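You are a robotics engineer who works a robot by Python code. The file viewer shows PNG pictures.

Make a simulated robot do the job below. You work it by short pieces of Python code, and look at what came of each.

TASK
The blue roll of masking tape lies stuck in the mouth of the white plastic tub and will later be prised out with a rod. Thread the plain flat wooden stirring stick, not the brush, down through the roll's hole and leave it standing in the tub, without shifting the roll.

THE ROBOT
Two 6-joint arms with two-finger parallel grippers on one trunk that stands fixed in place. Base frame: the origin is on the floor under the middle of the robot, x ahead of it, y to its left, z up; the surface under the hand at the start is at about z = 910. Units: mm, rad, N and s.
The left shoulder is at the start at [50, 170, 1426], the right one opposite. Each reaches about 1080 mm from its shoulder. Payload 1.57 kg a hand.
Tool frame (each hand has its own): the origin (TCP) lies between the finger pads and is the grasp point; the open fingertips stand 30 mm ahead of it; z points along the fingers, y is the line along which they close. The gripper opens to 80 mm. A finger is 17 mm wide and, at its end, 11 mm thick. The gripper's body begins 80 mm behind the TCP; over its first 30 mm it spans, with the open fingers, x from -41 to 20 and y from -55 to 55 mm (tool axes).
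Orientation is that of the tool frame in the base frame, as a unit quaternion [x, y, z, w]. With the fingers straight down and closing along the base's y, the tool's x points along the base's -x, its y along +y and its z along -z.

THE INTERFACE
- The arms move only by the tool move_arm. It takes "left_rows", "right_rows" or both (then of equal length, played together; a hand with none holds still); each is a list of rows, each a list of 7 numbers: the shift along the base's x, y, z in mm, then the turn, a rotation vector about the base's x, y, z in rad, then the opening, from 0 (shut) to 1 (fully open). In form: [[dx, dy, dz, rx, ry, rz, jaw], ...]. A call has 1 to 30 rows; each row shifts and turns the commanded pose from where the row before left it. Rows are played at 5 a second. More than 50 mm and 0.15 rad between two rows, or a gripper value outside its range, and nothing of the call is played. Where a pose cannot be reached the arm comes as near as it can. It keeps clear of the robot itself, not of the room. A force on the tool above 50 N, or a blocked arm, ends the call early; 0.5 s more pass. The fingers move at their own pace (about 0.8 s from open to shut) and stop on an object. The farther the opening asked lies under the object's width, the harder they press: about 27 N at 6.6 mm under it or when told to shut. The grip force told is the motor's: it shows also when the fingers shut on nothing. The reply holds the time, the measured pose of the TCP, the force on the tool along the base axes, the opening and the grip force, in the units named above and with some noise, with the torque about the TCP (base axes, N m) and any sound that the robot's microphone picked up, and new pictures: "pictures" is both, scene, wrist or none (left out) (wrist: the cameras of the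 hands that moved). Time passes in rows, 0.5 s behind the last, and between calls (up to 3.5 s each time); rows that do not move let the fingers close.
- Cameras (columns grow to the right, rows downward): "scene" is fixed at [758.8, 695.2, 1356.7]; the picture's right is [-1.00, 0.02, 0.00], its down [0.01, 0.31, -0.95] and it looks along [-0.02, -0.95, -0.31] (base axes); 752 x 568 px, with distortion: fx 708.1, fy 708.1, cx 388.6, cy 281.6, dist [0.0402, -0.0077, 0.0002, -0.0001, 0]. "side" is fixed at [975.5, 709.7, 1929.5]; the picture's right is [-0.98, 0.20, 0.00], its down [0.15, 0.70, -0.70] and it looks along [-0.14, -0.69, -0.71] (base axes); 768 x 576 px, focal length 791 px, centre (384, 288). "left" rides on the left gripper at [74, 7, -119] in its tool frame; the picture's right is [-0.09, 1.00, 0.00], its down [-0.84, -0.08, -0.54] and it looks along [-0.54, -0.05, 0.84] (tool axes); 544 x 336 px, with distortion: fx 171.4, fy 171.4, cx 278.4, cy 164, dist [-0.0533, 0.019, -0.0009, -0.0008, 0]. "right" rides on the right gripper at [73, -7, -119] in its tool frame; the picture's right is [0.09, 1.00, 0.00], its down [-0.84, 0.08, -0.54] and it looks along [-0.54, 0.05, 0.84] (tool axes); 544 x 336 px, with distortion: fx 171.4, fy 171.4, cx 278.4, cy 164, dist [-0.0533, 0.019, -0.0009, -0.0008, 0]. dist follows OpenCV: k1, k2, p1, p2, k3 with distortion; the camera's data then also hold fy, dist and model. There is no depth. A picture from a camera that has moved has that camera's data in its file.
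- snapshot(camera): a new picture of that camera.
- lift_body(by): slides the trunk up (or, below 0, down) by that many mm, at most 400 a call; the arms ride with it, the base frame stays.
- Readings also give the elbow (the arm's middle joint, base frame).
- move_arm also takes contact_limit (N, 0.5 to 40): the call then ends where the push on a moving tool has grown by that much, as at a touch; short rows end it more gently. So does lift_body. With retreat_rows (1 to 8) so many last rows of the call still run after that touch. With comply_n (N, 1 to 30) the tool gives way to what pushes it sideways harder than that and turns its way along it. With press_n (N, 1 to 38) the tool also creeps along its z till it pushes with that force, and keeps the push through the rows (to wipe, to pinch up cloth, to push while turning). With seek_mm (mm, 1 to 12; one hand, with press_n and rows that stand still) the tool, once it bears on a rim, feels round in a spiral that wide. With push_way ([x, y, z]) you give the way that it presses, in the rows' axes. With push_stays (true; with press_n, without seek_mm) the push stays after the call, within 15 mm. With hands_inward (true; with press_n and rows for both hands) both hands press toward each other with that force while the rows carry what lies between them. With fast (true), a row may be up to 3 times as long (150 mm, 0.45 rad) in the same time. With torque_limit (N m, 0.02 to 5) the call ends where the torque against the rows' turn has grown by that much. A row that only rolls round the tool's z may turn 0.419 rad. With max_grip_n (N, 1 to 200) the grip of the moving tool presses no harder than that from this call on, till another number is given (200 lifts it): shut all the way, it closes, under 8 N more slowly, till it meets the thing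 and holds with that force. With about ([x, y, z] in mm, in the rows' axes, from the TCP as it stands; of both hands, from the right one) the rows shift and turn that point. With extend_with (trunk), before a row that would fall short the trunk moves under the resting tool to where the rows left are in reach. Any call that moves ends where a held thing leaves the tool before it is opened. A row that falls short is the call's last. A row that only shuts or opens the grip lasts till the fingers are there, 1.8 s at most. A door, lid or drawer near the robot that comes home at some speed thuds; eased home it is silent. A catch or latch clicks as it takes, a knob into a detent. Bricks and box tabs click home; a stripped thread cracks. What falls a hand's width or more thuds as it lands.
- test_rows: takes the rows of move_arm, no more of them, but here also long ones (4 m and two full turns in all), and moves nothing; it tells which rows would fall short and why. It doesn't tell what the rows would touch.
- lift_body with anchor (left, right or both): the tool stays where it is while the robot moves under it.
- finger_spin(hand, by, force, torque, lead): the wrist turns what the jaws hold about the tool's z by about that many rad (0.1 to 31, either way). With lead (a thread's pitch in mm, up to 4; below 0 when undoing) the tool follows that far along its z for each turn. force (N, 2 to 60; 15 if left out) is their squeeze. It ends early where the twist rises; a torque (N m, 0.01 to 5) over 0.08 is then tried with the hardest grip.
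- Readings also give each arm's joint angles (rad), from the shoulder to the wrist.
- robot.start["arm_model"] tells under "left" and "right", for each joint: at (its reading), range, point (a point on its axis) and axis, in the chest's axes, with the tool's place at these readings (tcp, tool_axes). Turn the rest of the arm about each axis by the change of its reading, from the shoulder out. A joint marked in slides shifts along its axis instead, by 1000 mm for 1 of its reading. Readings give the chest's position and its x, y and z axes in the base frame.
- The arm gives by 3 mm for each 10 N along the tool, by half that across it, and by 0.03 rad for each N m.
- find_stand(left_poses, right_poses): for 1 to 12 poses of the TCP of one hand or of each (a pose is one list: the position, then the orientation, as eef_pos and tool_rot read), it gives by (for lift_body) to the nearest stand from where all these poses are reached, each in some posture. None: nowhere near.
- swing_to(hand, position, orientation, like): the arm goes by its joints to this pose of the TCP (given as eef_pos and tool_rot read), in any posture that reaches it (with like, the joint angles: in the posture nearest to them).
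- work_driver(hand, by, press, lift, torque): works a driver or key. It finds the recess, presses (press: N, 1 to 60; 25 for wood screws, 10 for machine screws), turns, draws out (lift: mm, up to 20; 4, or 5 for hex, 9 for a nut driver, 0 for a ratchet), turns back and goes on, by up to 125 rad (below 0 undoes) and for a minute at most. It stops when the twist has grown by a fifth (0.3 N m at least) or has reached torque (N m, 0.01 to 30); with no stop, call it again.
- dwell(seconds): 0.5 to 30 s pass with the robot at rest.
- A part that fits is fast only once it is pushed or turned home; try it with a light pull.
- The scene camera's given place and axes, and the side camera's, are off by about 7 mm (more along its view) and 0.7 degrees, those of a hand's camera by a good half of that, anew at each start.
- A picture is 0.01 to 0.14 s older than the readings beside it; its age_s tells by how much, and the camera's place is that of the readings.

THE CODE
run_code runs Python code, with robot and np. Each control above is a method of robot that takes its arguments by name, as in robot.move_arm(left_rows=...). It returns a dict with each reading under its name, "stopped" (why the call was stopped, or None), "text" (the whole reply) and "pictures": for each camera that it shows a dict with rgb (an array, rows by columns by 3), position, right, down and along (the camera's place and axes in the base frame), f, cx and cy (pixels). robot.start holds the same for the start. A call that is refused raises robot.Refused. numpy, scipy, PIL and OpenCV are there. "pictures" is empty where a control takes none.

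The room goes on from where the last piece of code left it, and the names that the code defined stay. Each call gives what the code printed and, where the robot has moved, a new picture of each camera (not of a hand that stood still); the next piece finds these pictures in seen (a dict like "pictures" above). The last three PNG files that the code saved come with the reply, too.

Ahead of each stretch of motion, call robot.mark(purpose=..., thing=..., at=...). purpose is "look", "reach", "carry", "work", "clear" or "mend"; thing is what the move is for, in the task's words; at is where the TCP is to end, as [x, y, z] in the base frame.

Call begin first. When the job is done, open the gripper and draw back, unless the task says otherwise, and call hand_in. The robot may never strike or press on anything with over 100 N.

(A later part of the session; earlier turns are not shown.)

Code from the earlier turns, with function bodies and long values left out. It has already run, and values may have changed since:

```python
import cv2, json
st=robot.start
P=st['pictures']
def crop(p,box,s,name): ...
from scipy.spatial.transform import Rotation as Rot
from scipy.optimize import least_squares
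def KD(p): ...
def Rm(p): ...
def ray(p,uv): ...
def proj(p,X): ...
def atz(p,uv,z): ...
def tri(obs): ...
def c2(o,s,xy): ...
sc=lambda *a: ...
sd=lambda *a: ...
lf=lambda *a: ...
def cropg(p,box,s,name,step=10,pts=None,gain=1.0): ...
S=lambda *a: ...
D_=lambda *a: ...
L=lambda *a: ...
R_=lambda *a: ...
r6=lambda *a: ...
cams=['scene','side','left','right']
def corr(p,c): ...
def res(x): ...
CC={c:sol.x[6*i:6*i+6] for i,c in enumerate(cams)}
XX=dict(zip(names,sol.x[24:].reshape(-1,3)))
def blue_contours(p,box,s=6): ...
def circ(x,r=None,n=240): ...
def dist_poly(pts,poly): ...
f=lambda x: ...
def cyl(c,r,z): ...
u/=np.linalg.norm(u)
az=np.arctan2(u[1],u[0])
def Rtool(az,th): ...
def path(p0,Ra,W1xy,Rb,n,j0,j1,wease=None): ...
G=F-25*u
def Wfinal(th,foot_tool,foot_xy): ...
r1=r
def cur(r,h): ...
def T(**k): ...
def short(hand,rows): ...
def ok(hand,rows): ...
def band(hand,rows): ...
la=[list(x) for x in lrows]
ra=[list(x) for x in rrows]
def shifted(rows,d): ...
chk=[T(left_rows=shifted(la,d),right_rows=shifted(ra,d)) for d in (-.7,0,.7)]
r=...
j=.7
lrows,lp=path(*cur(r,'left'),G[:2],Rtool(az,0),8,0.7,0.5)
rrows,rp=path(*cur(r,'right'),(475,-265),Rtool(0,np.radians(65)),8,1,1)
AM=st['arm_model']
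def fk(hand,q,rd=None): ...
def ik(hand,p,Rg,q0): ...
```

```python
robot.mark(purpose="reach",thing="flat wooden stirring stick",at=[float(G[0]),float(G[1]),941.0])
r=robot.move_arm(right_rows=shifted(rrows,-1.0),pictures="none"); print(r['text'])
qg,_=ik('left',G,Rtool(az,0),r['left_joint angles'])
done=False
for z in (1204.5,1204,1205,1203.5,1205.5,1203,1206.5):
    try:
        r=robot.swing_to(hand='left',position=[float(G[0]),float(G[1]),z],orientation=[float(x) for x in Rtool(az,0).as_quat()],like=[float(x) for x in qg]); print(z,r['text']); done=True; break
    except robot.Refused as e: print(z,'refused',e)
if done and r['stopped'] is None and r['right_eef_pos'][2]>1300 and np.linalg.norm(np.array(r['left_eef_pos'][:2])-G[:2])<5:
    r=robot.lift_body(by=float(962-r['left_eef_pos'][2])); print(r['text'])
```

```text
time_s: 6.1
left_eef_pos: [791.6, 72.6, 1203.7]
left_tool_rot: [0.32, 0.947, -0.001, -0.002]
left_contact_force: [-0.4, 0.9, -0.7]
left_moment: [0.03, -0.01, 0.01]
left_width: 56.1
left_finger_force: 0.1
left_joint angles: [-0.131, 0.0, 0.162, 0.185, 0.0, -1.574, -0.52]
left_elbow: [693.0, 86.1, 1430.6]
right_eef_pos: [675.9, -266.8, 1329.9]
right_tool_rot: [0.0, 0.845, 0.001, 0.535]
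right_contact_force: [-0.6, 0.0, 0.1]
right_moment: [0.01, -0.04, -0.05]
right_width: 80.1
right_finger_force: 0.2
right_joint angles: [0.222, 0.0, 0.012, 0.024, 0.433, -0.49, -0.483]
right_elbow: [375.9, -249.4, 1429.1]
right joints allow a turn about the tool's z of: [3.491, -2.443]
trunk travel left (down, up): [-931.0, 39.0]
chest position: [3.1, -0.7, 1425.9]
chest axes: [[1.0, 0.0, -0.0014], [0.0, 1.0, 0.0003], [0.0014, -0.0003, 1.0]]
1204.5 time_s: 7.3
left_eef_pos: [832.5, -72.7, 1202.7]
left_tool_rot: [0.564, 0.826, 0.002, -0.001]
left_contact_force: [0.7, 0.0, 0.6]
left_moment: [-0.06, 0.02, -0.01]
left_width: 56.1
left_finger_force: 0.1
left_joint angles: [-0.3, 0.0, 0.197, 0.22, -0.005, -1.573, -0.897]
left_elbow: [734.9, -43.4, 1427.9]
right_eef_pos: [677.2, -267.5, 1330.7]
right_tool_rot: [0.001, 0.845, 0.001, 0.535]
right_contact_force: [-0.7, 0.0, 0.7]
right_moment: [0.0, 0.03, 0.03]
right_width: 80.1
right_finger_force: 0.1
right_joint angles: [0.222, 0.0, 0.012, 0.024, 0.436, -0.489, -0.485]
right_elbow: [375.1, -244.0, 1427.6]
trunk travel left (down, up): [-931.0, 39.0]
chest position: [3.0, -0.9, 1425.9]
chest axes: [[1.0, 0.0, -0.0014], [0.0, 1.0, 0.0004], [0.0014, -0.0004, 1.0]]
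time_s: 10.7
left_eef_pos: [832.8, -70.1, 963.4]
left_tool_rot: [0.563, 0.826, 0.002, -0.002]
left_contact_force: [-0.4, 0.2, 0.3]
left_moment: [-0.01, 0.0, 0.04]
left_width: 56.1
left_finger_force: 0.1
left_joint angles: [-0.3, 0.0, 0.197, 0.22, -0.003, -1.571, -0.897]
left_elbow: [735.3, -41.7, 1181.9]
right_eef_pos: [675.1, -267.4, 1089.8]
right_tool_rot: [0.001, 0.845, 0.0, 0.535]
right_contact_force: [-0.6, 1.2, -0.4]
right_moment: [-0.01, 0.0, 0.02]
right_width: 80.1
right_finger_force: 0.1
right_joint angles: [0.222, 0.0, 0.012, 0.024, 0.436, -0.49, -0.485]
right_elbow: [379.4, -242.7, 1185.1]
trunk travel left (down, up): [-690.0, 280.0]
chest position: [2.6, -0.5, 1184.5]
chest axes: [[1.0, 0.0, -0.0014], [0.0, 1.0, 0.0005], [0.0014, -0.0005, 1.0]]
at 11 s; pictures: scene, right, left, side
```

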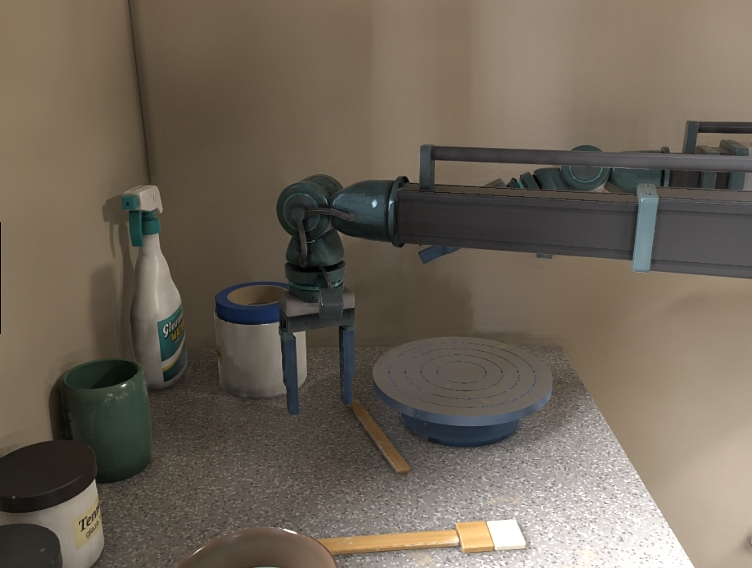

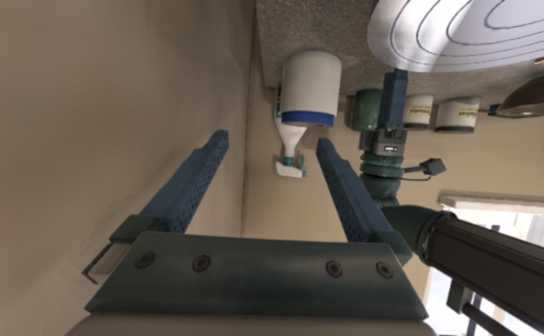

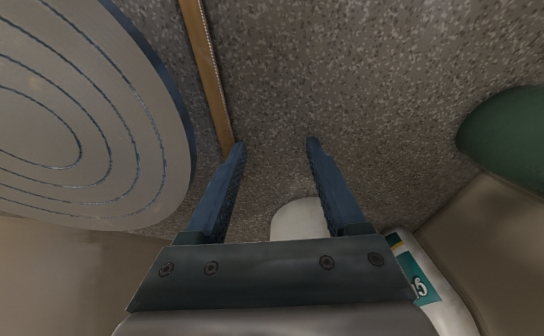

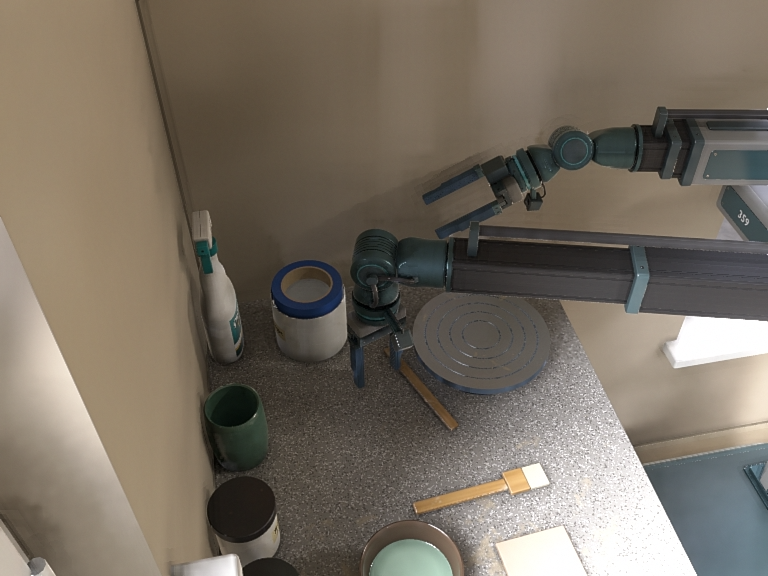

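```python
P3=dict(seen); r3=r
C3={c:corr(P3[c],CC[c]) for c in cams}
old=np.array([XX[k] for k in ('farL','farR','nearL','nearR')])
cropg(P3['scene'],(280,360,440,510),6,'a.png',gain=1.4,pts=proj(C3['scene'],old))
cropg(P3['side'],(340,320,480,465),7,'b.png',gain=1.4,pts=proj(C3['side'],old))
cropg(P3['left'],(150,0,350,200),5,'c.png',gain=1.5,pts=proj(C3['left'],old))
for c,b in (('side',(265,255,345,365)),('scene',(210,275,275,400))):
    A=P[c]['rgb'][b[1]:b[3],b[0]:b[2]].mean(2).astype(np.float32);B=P3[c]['rgb'][b[1]:b[3],b[0]:b[2]].mean(2).astype(np.float32)
    print(c,cv2.phaseCorrelate(A,B))
```

```text
side ((0.09205492511285485, 0.05407644356683505), 0.9926497823993365)
scene ((0.03220632543874302, 0.5332004615527097), 0.9163495674133301)
at 11 s; pictures: a.png, b.png, c.png
```

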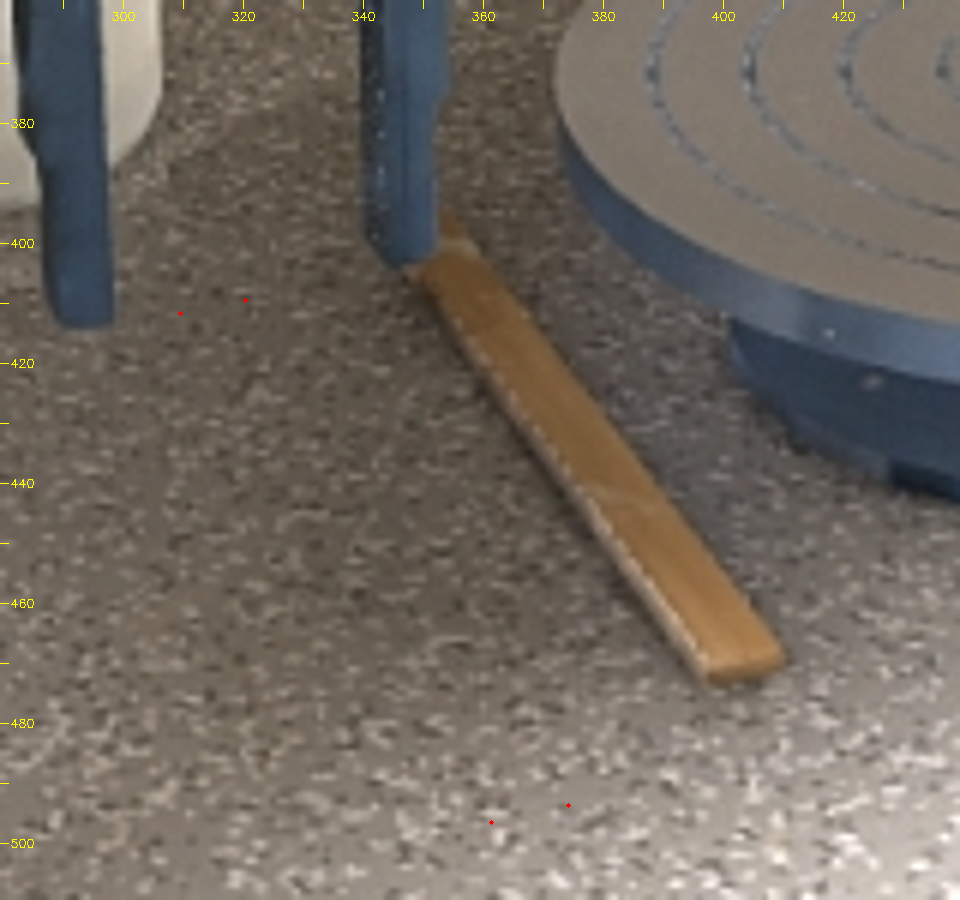

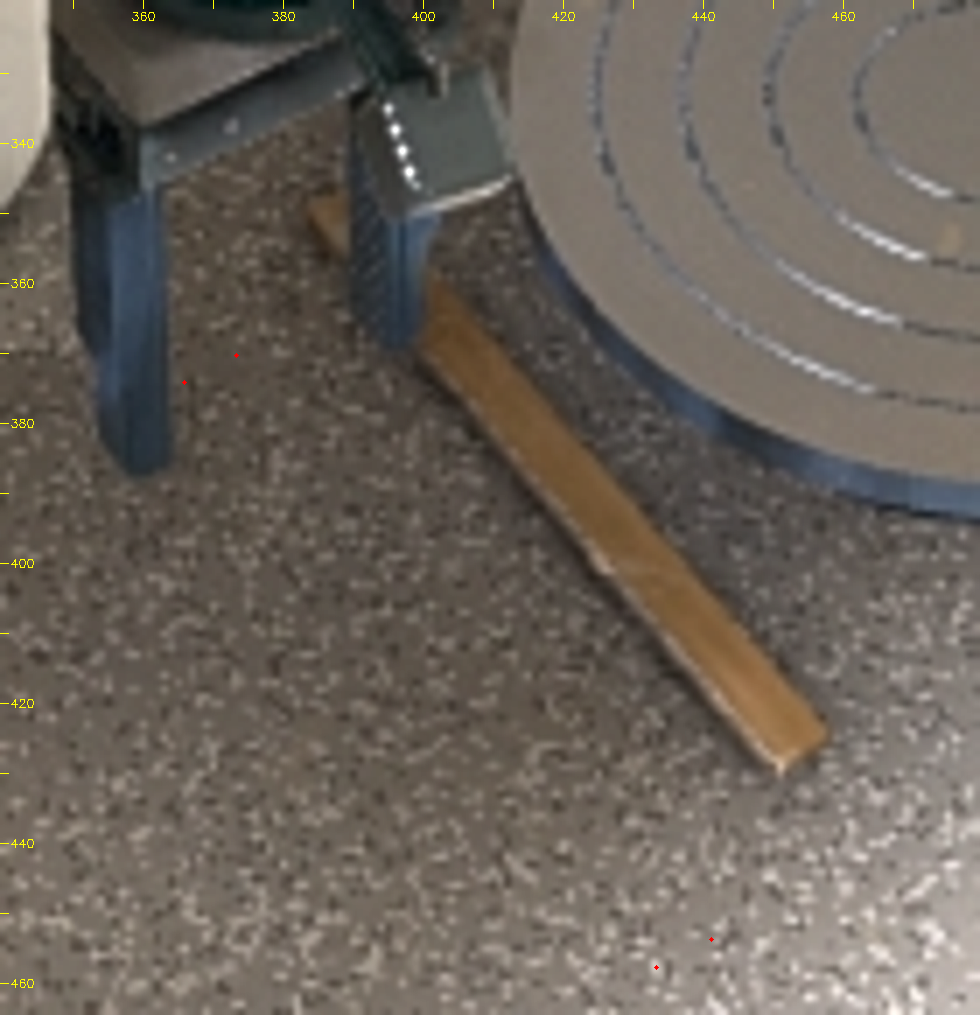

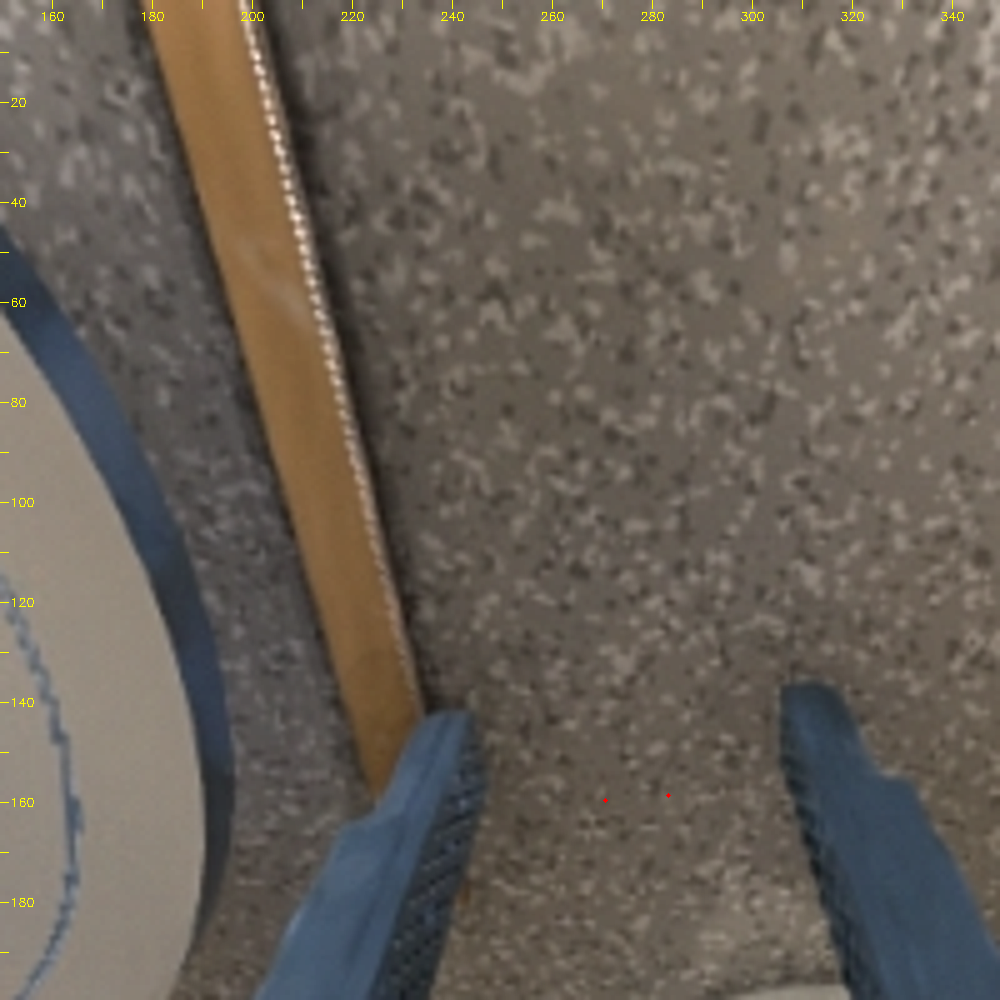

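```python
s6=lambda *a:c2((280,360),6,a); d7=lambda *a:c2((340,320),7,a); l5=lambda *a:c2((150,0),5,a)
zt=914.2
nl=tri([(C3['scene'],s6(707,668)),(C3['side'],d7(780,767))]); nr=tri([(C3['scene'],s6(787,652)),(C3['side'],d7(829,735))]);print(nl,nr)
print('farL',atz(C3['side'],d7(308,205),zt), 'farL hand',atz(C3['left'],l5(468,903),zt))
for c,pts in (('left',[l5(146,5),l5(250,380),l5(372,795)]),('left',[l5(244,5),l5(330,350),l5(418,700)]),('scene',[s6(447,203),s6(787,652)]),('scene',[s6(424,272),s6(707,668)]),('side',[d7(440,283),d7(829,735)]),('side',[d7(420,345),d7(780,767)])):
    Q=np.array([atz(C3[c],p_,zt) for p_ in pts]);d=Q[-1]-Q[0];print(c,Q[:,:2].round(1).tolist(),np.degrees(np.arctan(d[1]/d[0])))
# turntable edge as seen by hand camera
print([np.linalg.norm(atz(C3['left'],p_,968.2)[:2]-XX['tt'][:2]).round(1) for p_ in (l5(2,315),l5(140,560),l5(203,780))])
cropg(P3['right'],(340,0,480,130),7,'a.png',gain=1.4)
```

```text
(array([739.771,  41.73 , 915.247]), [array([ 0.2, -0.1]), array([-0.2,  0.1])]) (array([725.655,  33.757, 912.679]), [array([-0.4,  0.2]), array([ 0.3, -0.2])])
farL [ 807.864 -137.797  914.2  ] farL hand [ 808.898 -134.121  914.2  ]
left [[733.7, 16.2], [751.1, -30.4], [782.5, -109.7]] -68.80994709577615
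left [[747.5, 20.2], [764.3, -21.9], [789.1, -83.5]] -68.12023375111585
scene [[792.4, -138.4], [725.3, 35.7]] -68.92810374915439
scene [[796.3, -107.4], [740.0, 40.4]] -69.11909101853024
side [[782.2, -107.8], [726.5, 35.0]] -68.6943630518032
side [[790.9, -90.5], [739.3, 40.9]] -68.55408167696116
[np.float64(110.2), np.float64(110.2), np.float64(110.3)]
at 11 s; pictures: a.png
```

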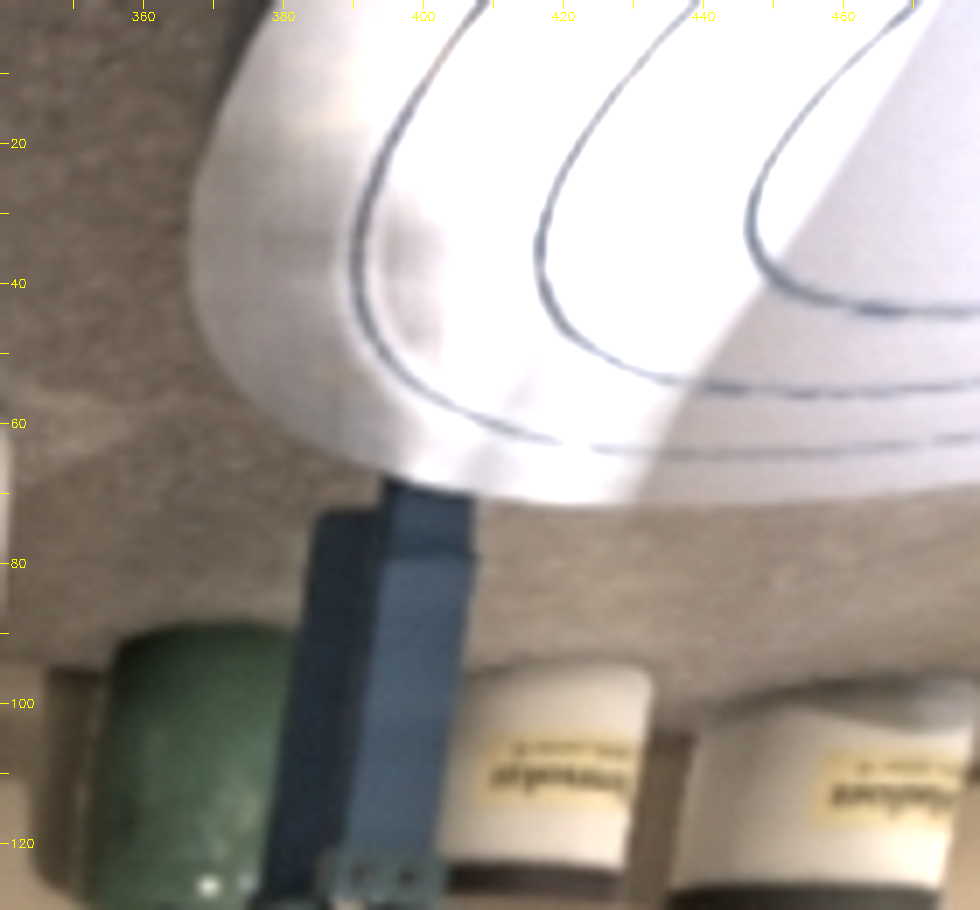

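```python
p3,R3=cur(r,'left')
pts=[]
for zz in (30,20,10,0,-10,-20,-30,-40):
    for yy in (28,39,44,49):
        for sg in (1,-1): pts.append(p3+R3.apply([8.5,sg*yy,zz]))
cropg(P3['scene'],(265,300,375,425),8,'a.png',gain=1.8,pts=proj(C3['scene'],pts))
pts=[p3+R3.apply([8.5,sg*yy,zz]) for zz in (30,10,-10,-20,-30,-40) for yy in (28,39,44,49) for sg in (1,-1)]
cropg(P3['left'],(160,120,400,260),5,'b.png',gain=1.8,pts=proj(C3['left'],pts))
v=np.array([-u[1],u[0],0]);N2=np.array([732.7,37.8,zt]);F2=N2+189*u
c_=XX['tt'];print('line offset',(N2-c_)@v,'far along',(F2-c_)@u)
```

```text
line offset 116.8562487921315 far along 96.9808770062746
at 11 s; pictures: a.png, b.png
```

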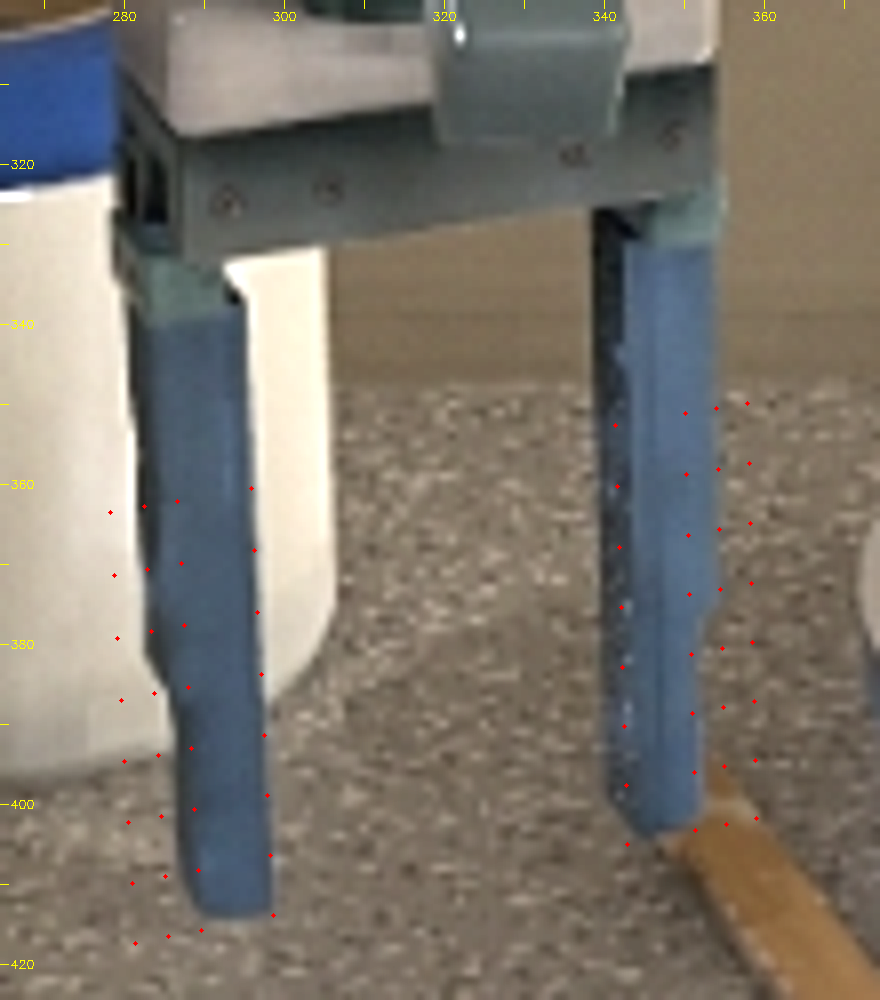

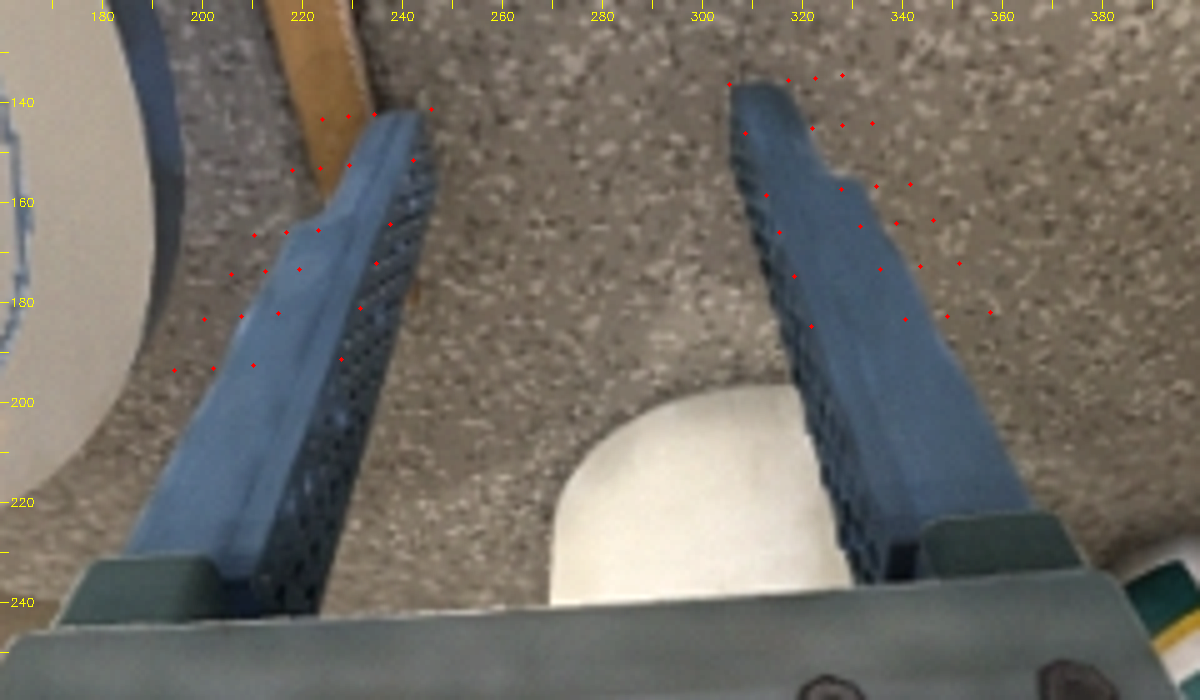

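```python
G2=F2-13*u+8*v; print(G2)
lrows,lp=path(*cur(r,'left'),G2[:2],Rtool(az,0),6,0.49,0.49)
res_={float(d):ok('left',shifted(lrows,d)) for d in np.arange(-4,2.1,.5)};print(res_)
good=[d for d,o in res_.items() if o]; d=float(np.median(good))
robot.mark(purpose="mend",thing="flat wooden stirring stick (found shifted)",at=[float(G2[0]),float(G2[1]),963.0])
r=robot.move_arm(left_rows=shifted(lrows,d),pictures="none"); print(d,r['text'])
```

```text
[ 804.169 -123.235  914.2  ]
{-4.0: False, -3.5: False, -3.0: False, -2.5: False, -2.0: False, -1.5: True, -1.0: True, -0.5: True, 0.0: True, 0.5: True, 1.0: True, 1.5: True, 2.0: True}
0.25 time_s: 12.9
left_eef_pos: [801.9, -123.1, 963.7]
left_tool_rot: [0.562, 0.827, -0.002, 0.0]
left_contact_force: [0.3, 0.3, -0.1]
left_moment: [0.0, -0.02, -0.02]
left_width: 39.0
left_finger_force: 0.0
left_joint angles: [-0.37, 0.0, 0.192, 0.213, 0.003, -1.569, -0.826]
left_elbow: [709.4, -84.5, 1185.6]
right_eef_pos: [675.1, -267.5, 1089.8]
right_tool_rot: [0.001, 0.845, 0.001, 0.535]
right_contact_force: [-0.3, -0.6, 0.0]
right_moment: [-0.01, -0.02, 0.05]
right_width: 80.1
right_finger_force: 0.0
right_joint angles: [0.222, 0.0, 0.012, 0.024, 0.436, -0.49, -0.485]
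right_elbow: [378.3, -244.6, 1186.1]
left joints allow a turn about the tool's z of: [2.094, -3.84]
trunk travel left (down, up): [-690.0, 280.0]
chest position: [2.5, -0.6, 1184.5]
chest axes: [[1.0, 0.0, -0.0014], [0.0, 1.0, 0.0006], [0.0014, -0.0006, 1.0]]
at 13 s; pictures: scene, left, side
```

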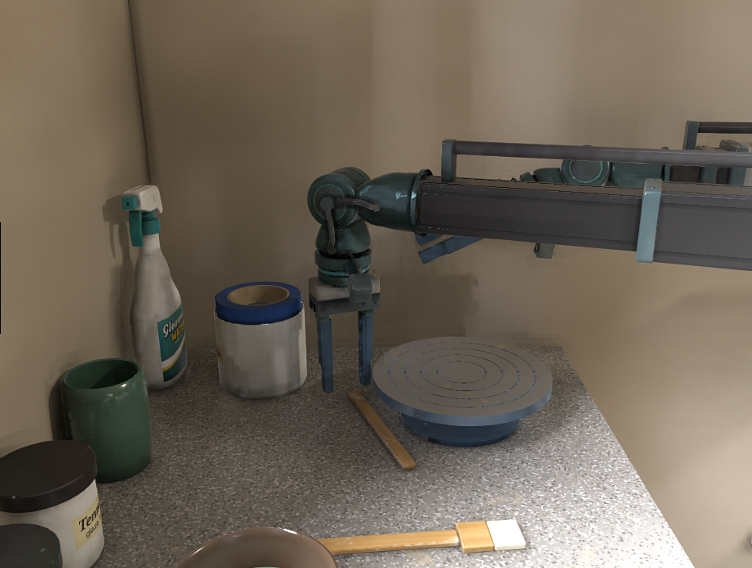

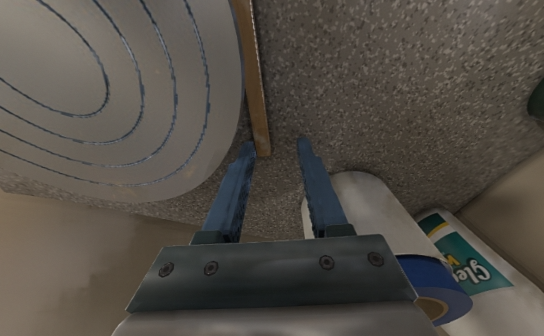

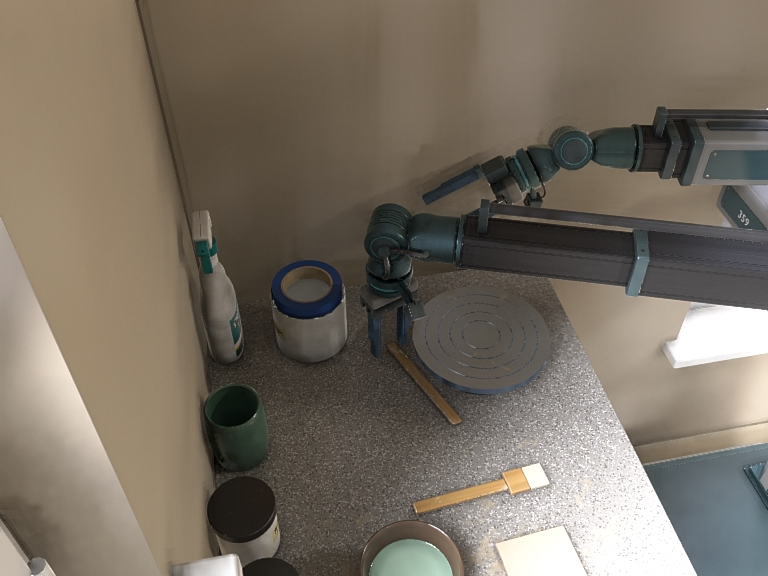

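```python
P4=dict(seen)
sn={c:robot.snapshot(camera=c) for c in ('scene','side','left')}
print(sn['left']['text'])
P5={c:sn[c]['pictures'][c] for c in sn}; C5={c:corr(P5[c],CC[c]) for c in P5}
for c,b in (('scene',(385,440,425,480)),('side',(435,400,471,432))):
    A=P4[c]['rgb'][b[1]:b[3],b[0]:b[2]].astype(np.float32);B=P5[c]['rgb'][b[1]:b[3],b[0]:b[2]].astype(np.float32)
    def cen(I):
        w=np.clip((I[...,0]-I[...,2])/I.sum(2)-0.13,0,None);yy,xx=np.mgrid[:w.shape[0],:w.shape[1]];return np.array([(w*xx).sum(),(w*yy).sum()])/w.sum()
    print(c,cen(A),cen(B))
cropg(P5['scene'],(300,350,440,490),7,'a.png',gain=1.5)
cropg(P5['side'],(355,320,480,440),8,'b.png',gain=1.5)
cropg(P5['left'],(190,0,340,190),6,'c.png',gain=1.7)
```

```text
taken
scene [16.358 13.578] [16.311 13.527]
side [12.926 10.213] [12.911 10.204]
at 13 s; pictures: a.png, b.png, c.png
```

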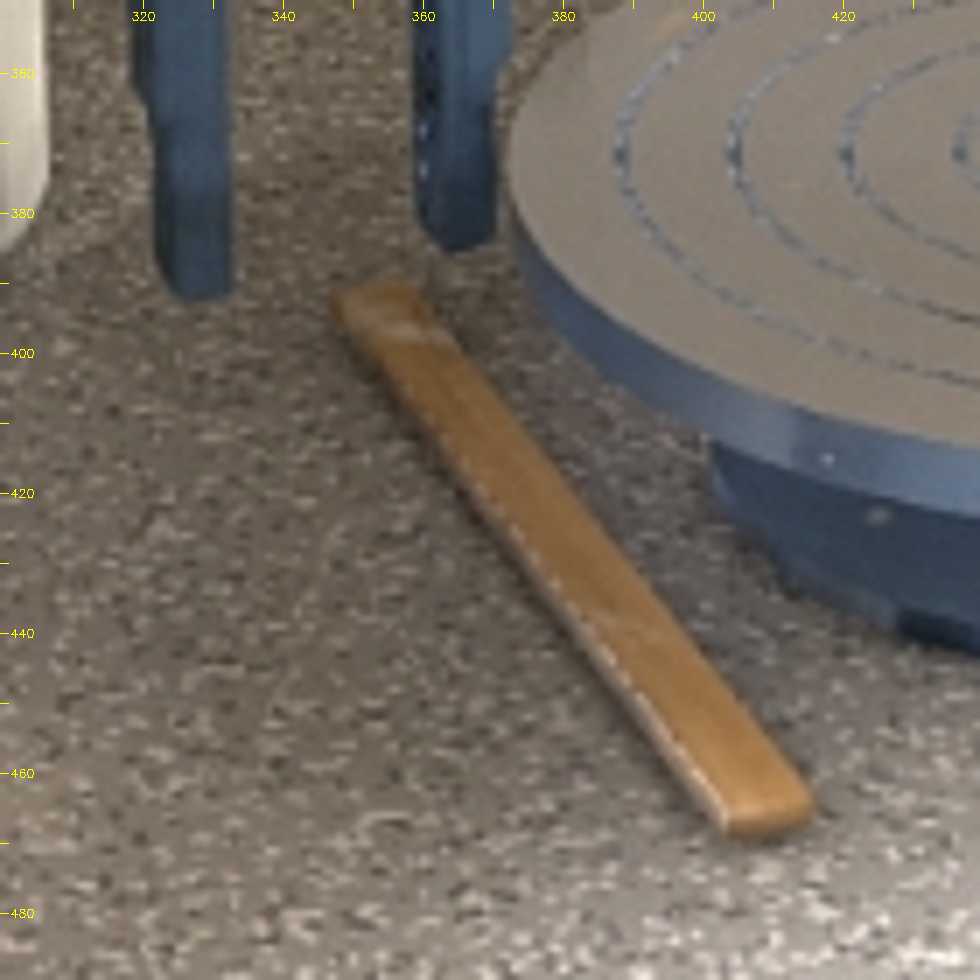

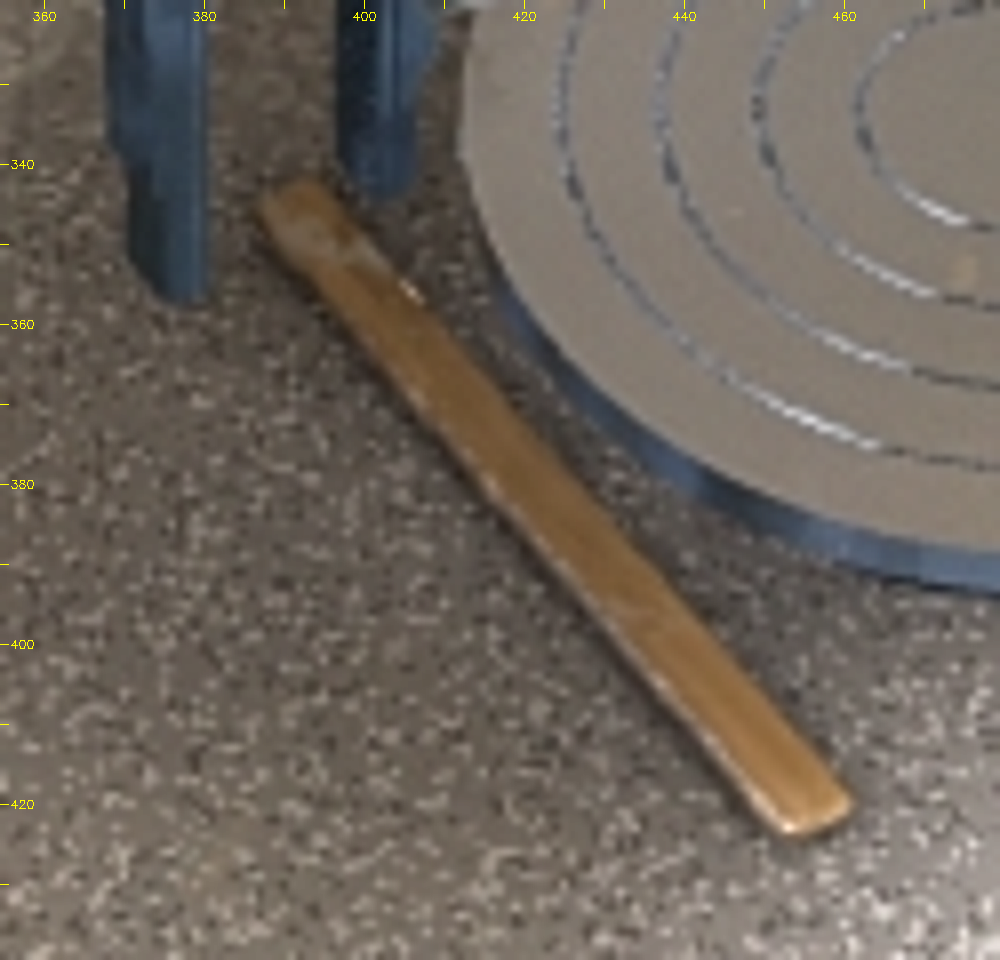

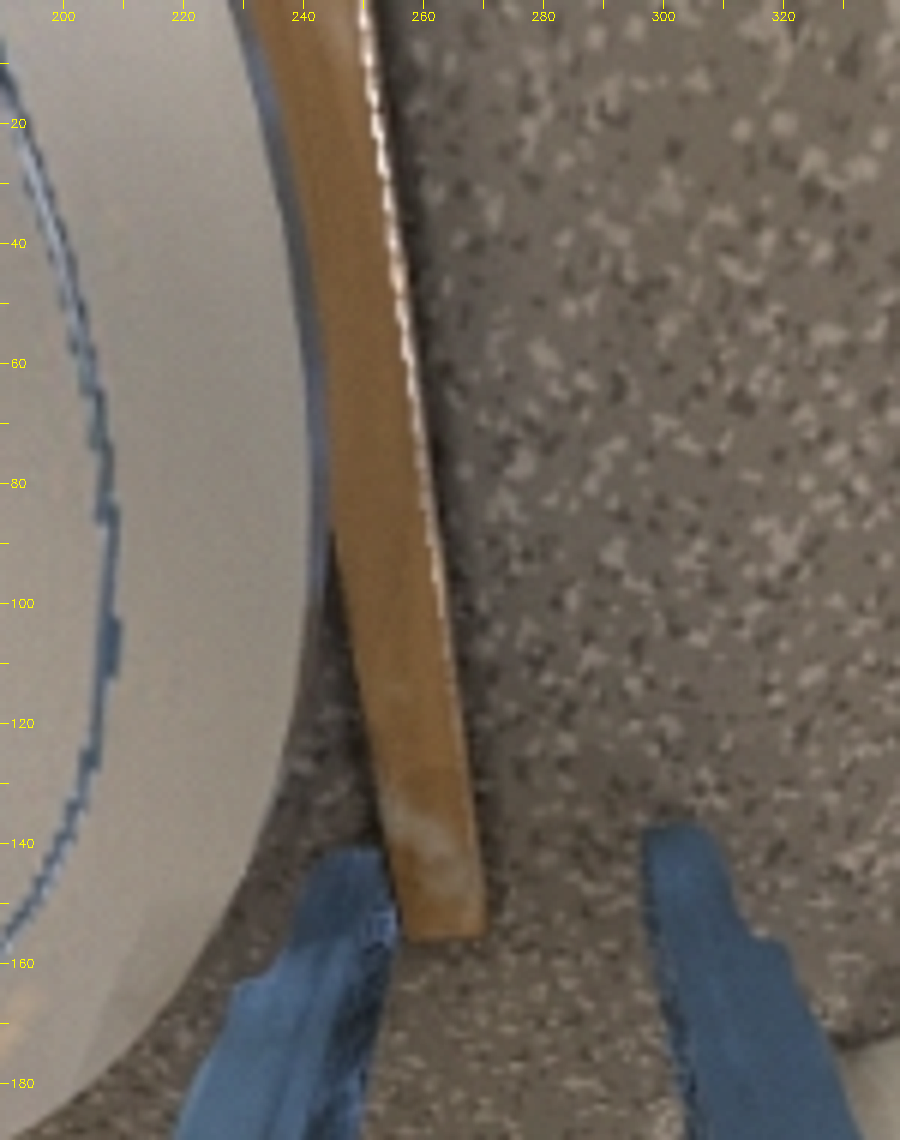

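```python
s7=lambda *a:c2((300,350),7,a); d8=lambda *a:c2((355,320),8,a); l6=lambda *a:c2((190,0),6,a)
p5,R5=cur(r,'left')
tl=lambda X:R5.inv().apply(X-p5)
for nm,o in dict(farL=[('scene',s7(335,294)),('side',d8(259,203)),('left',l6(487,935))],farR=[('scene',s7(411,281)),('side',d8(316,177)),('left',l6(405,941))],
                 nearL=[('scene',s7(726,818)),('side',d8(787,830))],nearR=[('scene',s7(815,798)),('side',d8(852,798))]).items():
    X,e=tri([(C5[c],uv) for c,uv in o]);print(nm,X.round(1),e,'tool',tl(X).round(1),[tl(atz(C5[c],uv,zt)).round(1) for c,uv in o])
print('finger inner', [tl(atz(C5['left'],uv,p5[2]-30)).round(1) for uv in (l6(384,850),l6(642,829))])
rim=np.array([atz(C5['left'],uv,968.2) for uv in (l6(229,5),l6(300,400),l6(309,580),l6(280,780),l6(190,975),l6(15,1130))]);print(tl(rim).round(1))
s=least_squares(lambda x:np.linalg.norm(tl(rim)[:,:2]-x,axis=1)-110.2,tl(XX['tt'])[:2]);ct=s.x;print(ct,tl(XX['tt']),s.fun)
print('finger corner clearance',np.hypot(ct[0]-8.5,ct[1]+35.5)-110.2)
```

```text
farL [ 801.8 -142.6  915.6] [array([-0.4, -0.5]), array([-0.4,  0.6]), array([-1.2, -0. ])] tool [-18.   -7.2  48.1] [array([-19. ,  -8. ,  49.6]), array([-19.8,  -9.1,  49.6]), array([-19. ,  -6. ,  49.6])]
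farR [ 787.8 -148.8  914.4] [array([-0.6, -0.2]), array([-0.1,  0.3]), array([-1.,  0.])] tool [-18.6 -22.4  49.4] [array([-18.2, -23.1,  49.6]), array([-19.2, -23.1,  49.6]), array([-18.9, -21.4,  49.6])]
nearL [733.3  30.4 913.1] [array([-0.,  0.]), array([ 0., -0.])] tool [168.1  -7.1  50.2] [array([169.6,  -6.5,  49.1]), array([168.7,  -6.6,  49.1])]
nearR [719.1  26.1 913.7] [array([-0.1,  0. ]), array([ 0., -0.])] tool [169.3 -21.9  49.7] [array([170. , -21.6,  49.2]), array([169.6, -21.5,  49.2])]
finger inner [array([  8.7, -18.4,  30. ]), array([ 8.6, 21.8, 29.9])]
[[100.5 -11.9  -4.7]
 [ 71.8 -11.9  -4.6]
 [ 55.4 -14.4  -4.6]
 [ 34.1 -22.1  -4.5]
 [  9.1 -39.5  -4.4]
 [-14.4 -72.   -4.2]]
[  83.929 -120.88 ] [  83.604 -122.409   -4.315] [ 0.046 -0.575  0.078  0.445  0.322 -0.411]
finger corner clearance 3.7263268121467235
at 13 s; pictures: none, as the robot has not moved
```

```python
dl=8*u-6.7*v
rows=[[float(dl[0]*w),float(dl[1]*w),0,0,0,0,0.49] for w in (.3,.4,.3)]
res_={float(d):ok('left',shifted(rows,d)) for d in np.arange(-4,3.1,1)};print(res_)
d=float(np.median([d for d,o in res_.items() if o]))
robot.mark(purpose="reach",thing="flat wooden stirring stick",at=[float(p5[0]+dl[0]),float(p5[1]+dl[1]),941.0])
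r=robot.move_arm(left_rows=shifted(rows,d),pictures="none"); print(d,r['left_eef_pos'],r['left_contact_force'],r['stopped'])
if r['stopped'] is None:
    r=robot.lift_body(by=-17.0,contact_limit=3); print(r['text'])
    s_=robot.snapshot(camera='left')['pictures']['left'];cropg(s_,(190,60,340,200),6,'a.png',gain=1.7)
    s_2=robot.snapshot(camera='scene')['pictures']['scene'];cropg(s_2,(300,330,420,430),8,'b.png',gain=1.6)
```

```text
{-4.0: False, -3.0: True, -2.0: True, -1.0: True, 0.0: True, 1.0: True, 2.0: False, 3.0: False}
-1.0 [799.0, -132.5, 963.5] [0.3, 0.7, -0.7] None
time_s: 15.9
left_eef_pos: [798.9, -132.1, 946.6]
left_tool_rot: [0.563, 0.826, -0.002, 0.0]
left_contact_force: [0.8, 0.6, 0.1]
left_moment: [0.01, 0.01, -0.02]
left_width: 39.0
left_finger_force: 0.0
left_joint angles: [-0.384, 0.0, 0.192, 0.215, 0.003, -1.569, -0.813]
left_elbow: [703.2, -94.6, 1170.2]
right_eef_pos: [676.4, -267.0, 1074.1]
right_tool_rot: [0.001, 0.845, 0.001, 0.535]
right_contact_force: [0.4, -0.2, 0.4]
right_moment: [0.01, -0.01, 0.03]
right_width: 80.1
right_finger_force: 0.1
right_joint angles: [0.222, 0.0, 0.012, 0.024, 0.438, -0.489, -0.487]
right_elbow: [377.7, -245.0, 1169.6]
trunk travel left (down, up): [-673.0, 297.0]
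chest position: [1.7, -1.0, 1168.0]
chest axes: [[1.0, 0.0, -0.0014], [0.0, 1.0, 0.0006], [0.0014, -0.0006, 1.0]]
at 16 s; pictures: scene, right, left, side, a.png, b.png
```

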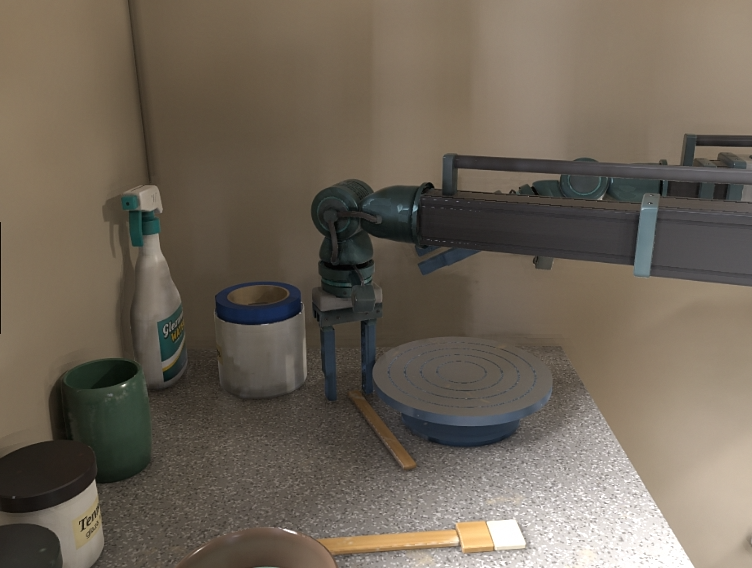

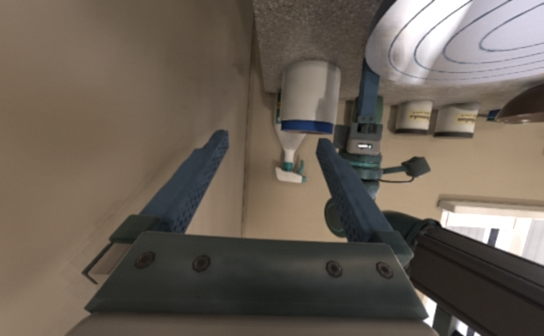

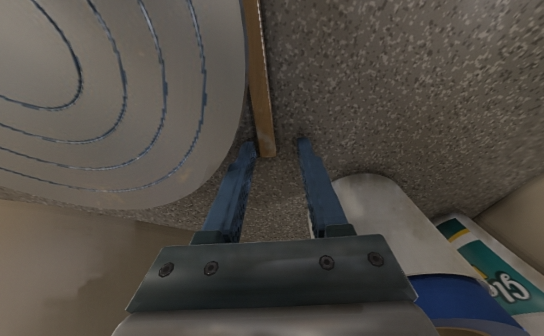

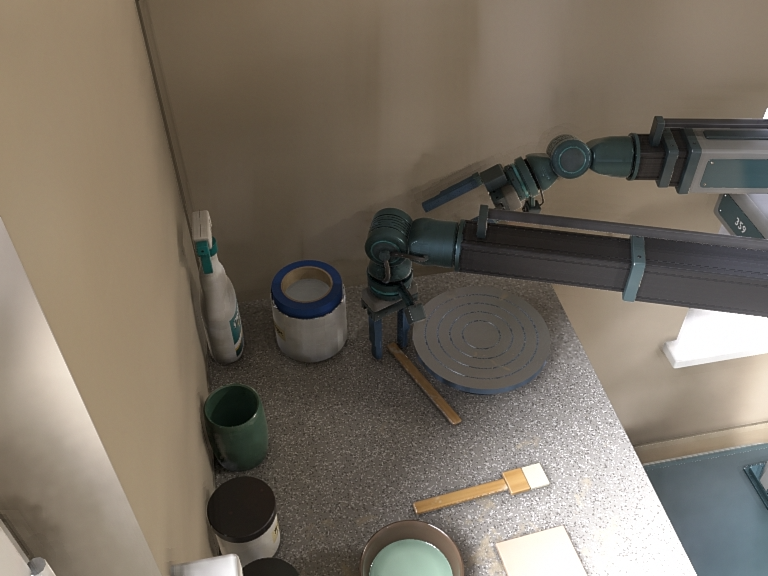

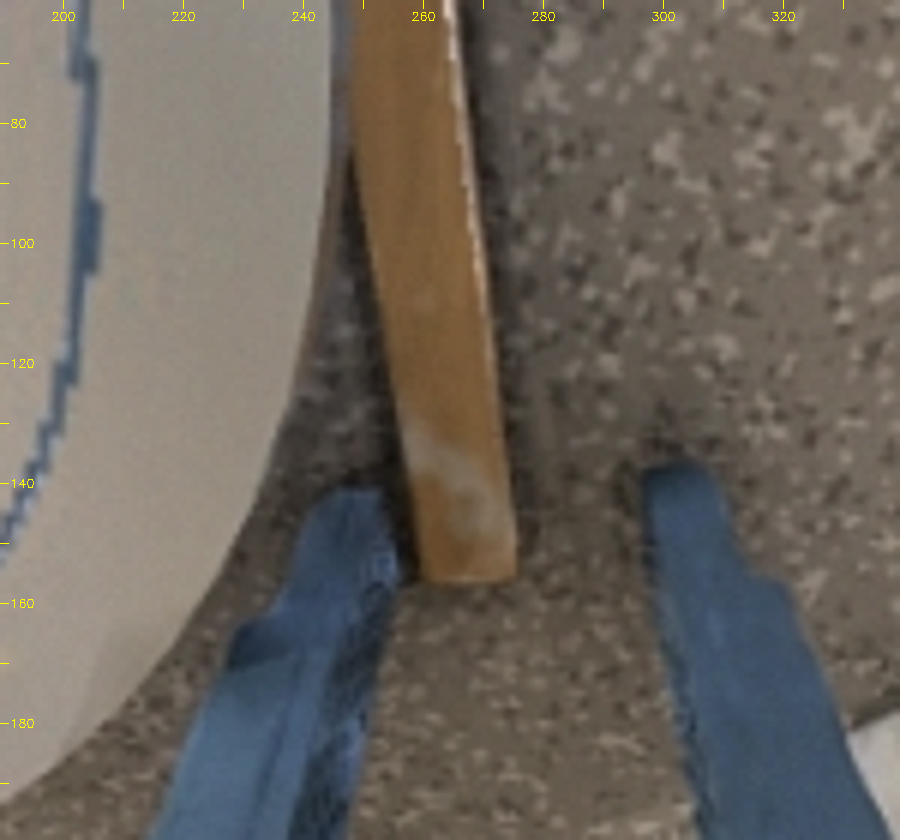

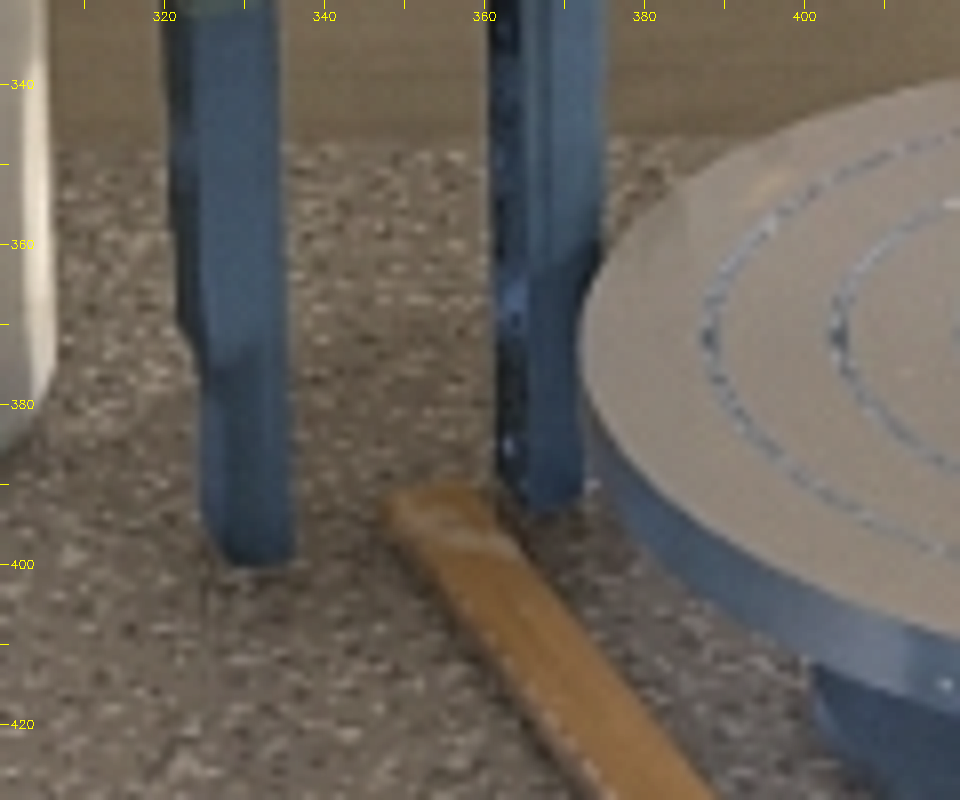

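```python
r=robot.lift_body(by=-7.5,contact_limit=2.5); print(r['text'])
s_=robot.snapshot(camera='left')['pictures']['left'];cropg(s_,(190,60,340,200),6,'a.png',gain=1.7)
s_2=robot.snapshot(camera='scene')['pictures']['scene'];cropg(s_2,(300,330,420,430),8,'b.png',gain=1.6)
```

```text
time_s: 17.2
left_eef_pos: [798.4, -133.2, 939.9]
left_tool_rot: [0.563, 0.826, -0.002, 0.0]
left_contact_force: [-0.2, -0.1, 0.5]
left_moment: [-0.05, 0.01, 0.01]
left_width: 39.0
left_finger_force: 0.0
left_joint angles: [-0.384, 0.0, 0.192, 0.215, 0.003, -1.569, -0.813]
left_elbow: [704.5, -93.8, 1162.1]
right_eef_pos: [675.7, -266.6, 1067.0]
right_tool_rot: [0.001, 0.845, 0.001, 0.535]
right_contact_force: [-0.2, -0.6, -0.1]
right_moment: [0.0, 0.04, -0.01]
right_width: 80.1
right_finger_force: 0.1
right_joint angles: [0.22, 0.0, 0.012, 0.024, 0.433, -0.49, -0.482]
right_elbow: [379.3, -243.2, 1162.4]
trunk travel left (down, up): [-667.0, 303.0]
chest position: [2.2, -0.4, 1160.2]
chest axes: [[1.0, 0.0, -0.0013], [0.0, 1.0, 0.0006], [0.0013, -0.0006, 1.0]]
stopped: the force on the tool changed by as much as was asked; the commanded pose is now the measured one
at 17 s; pictures: scene, right, left, side, a.png, b.png
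```

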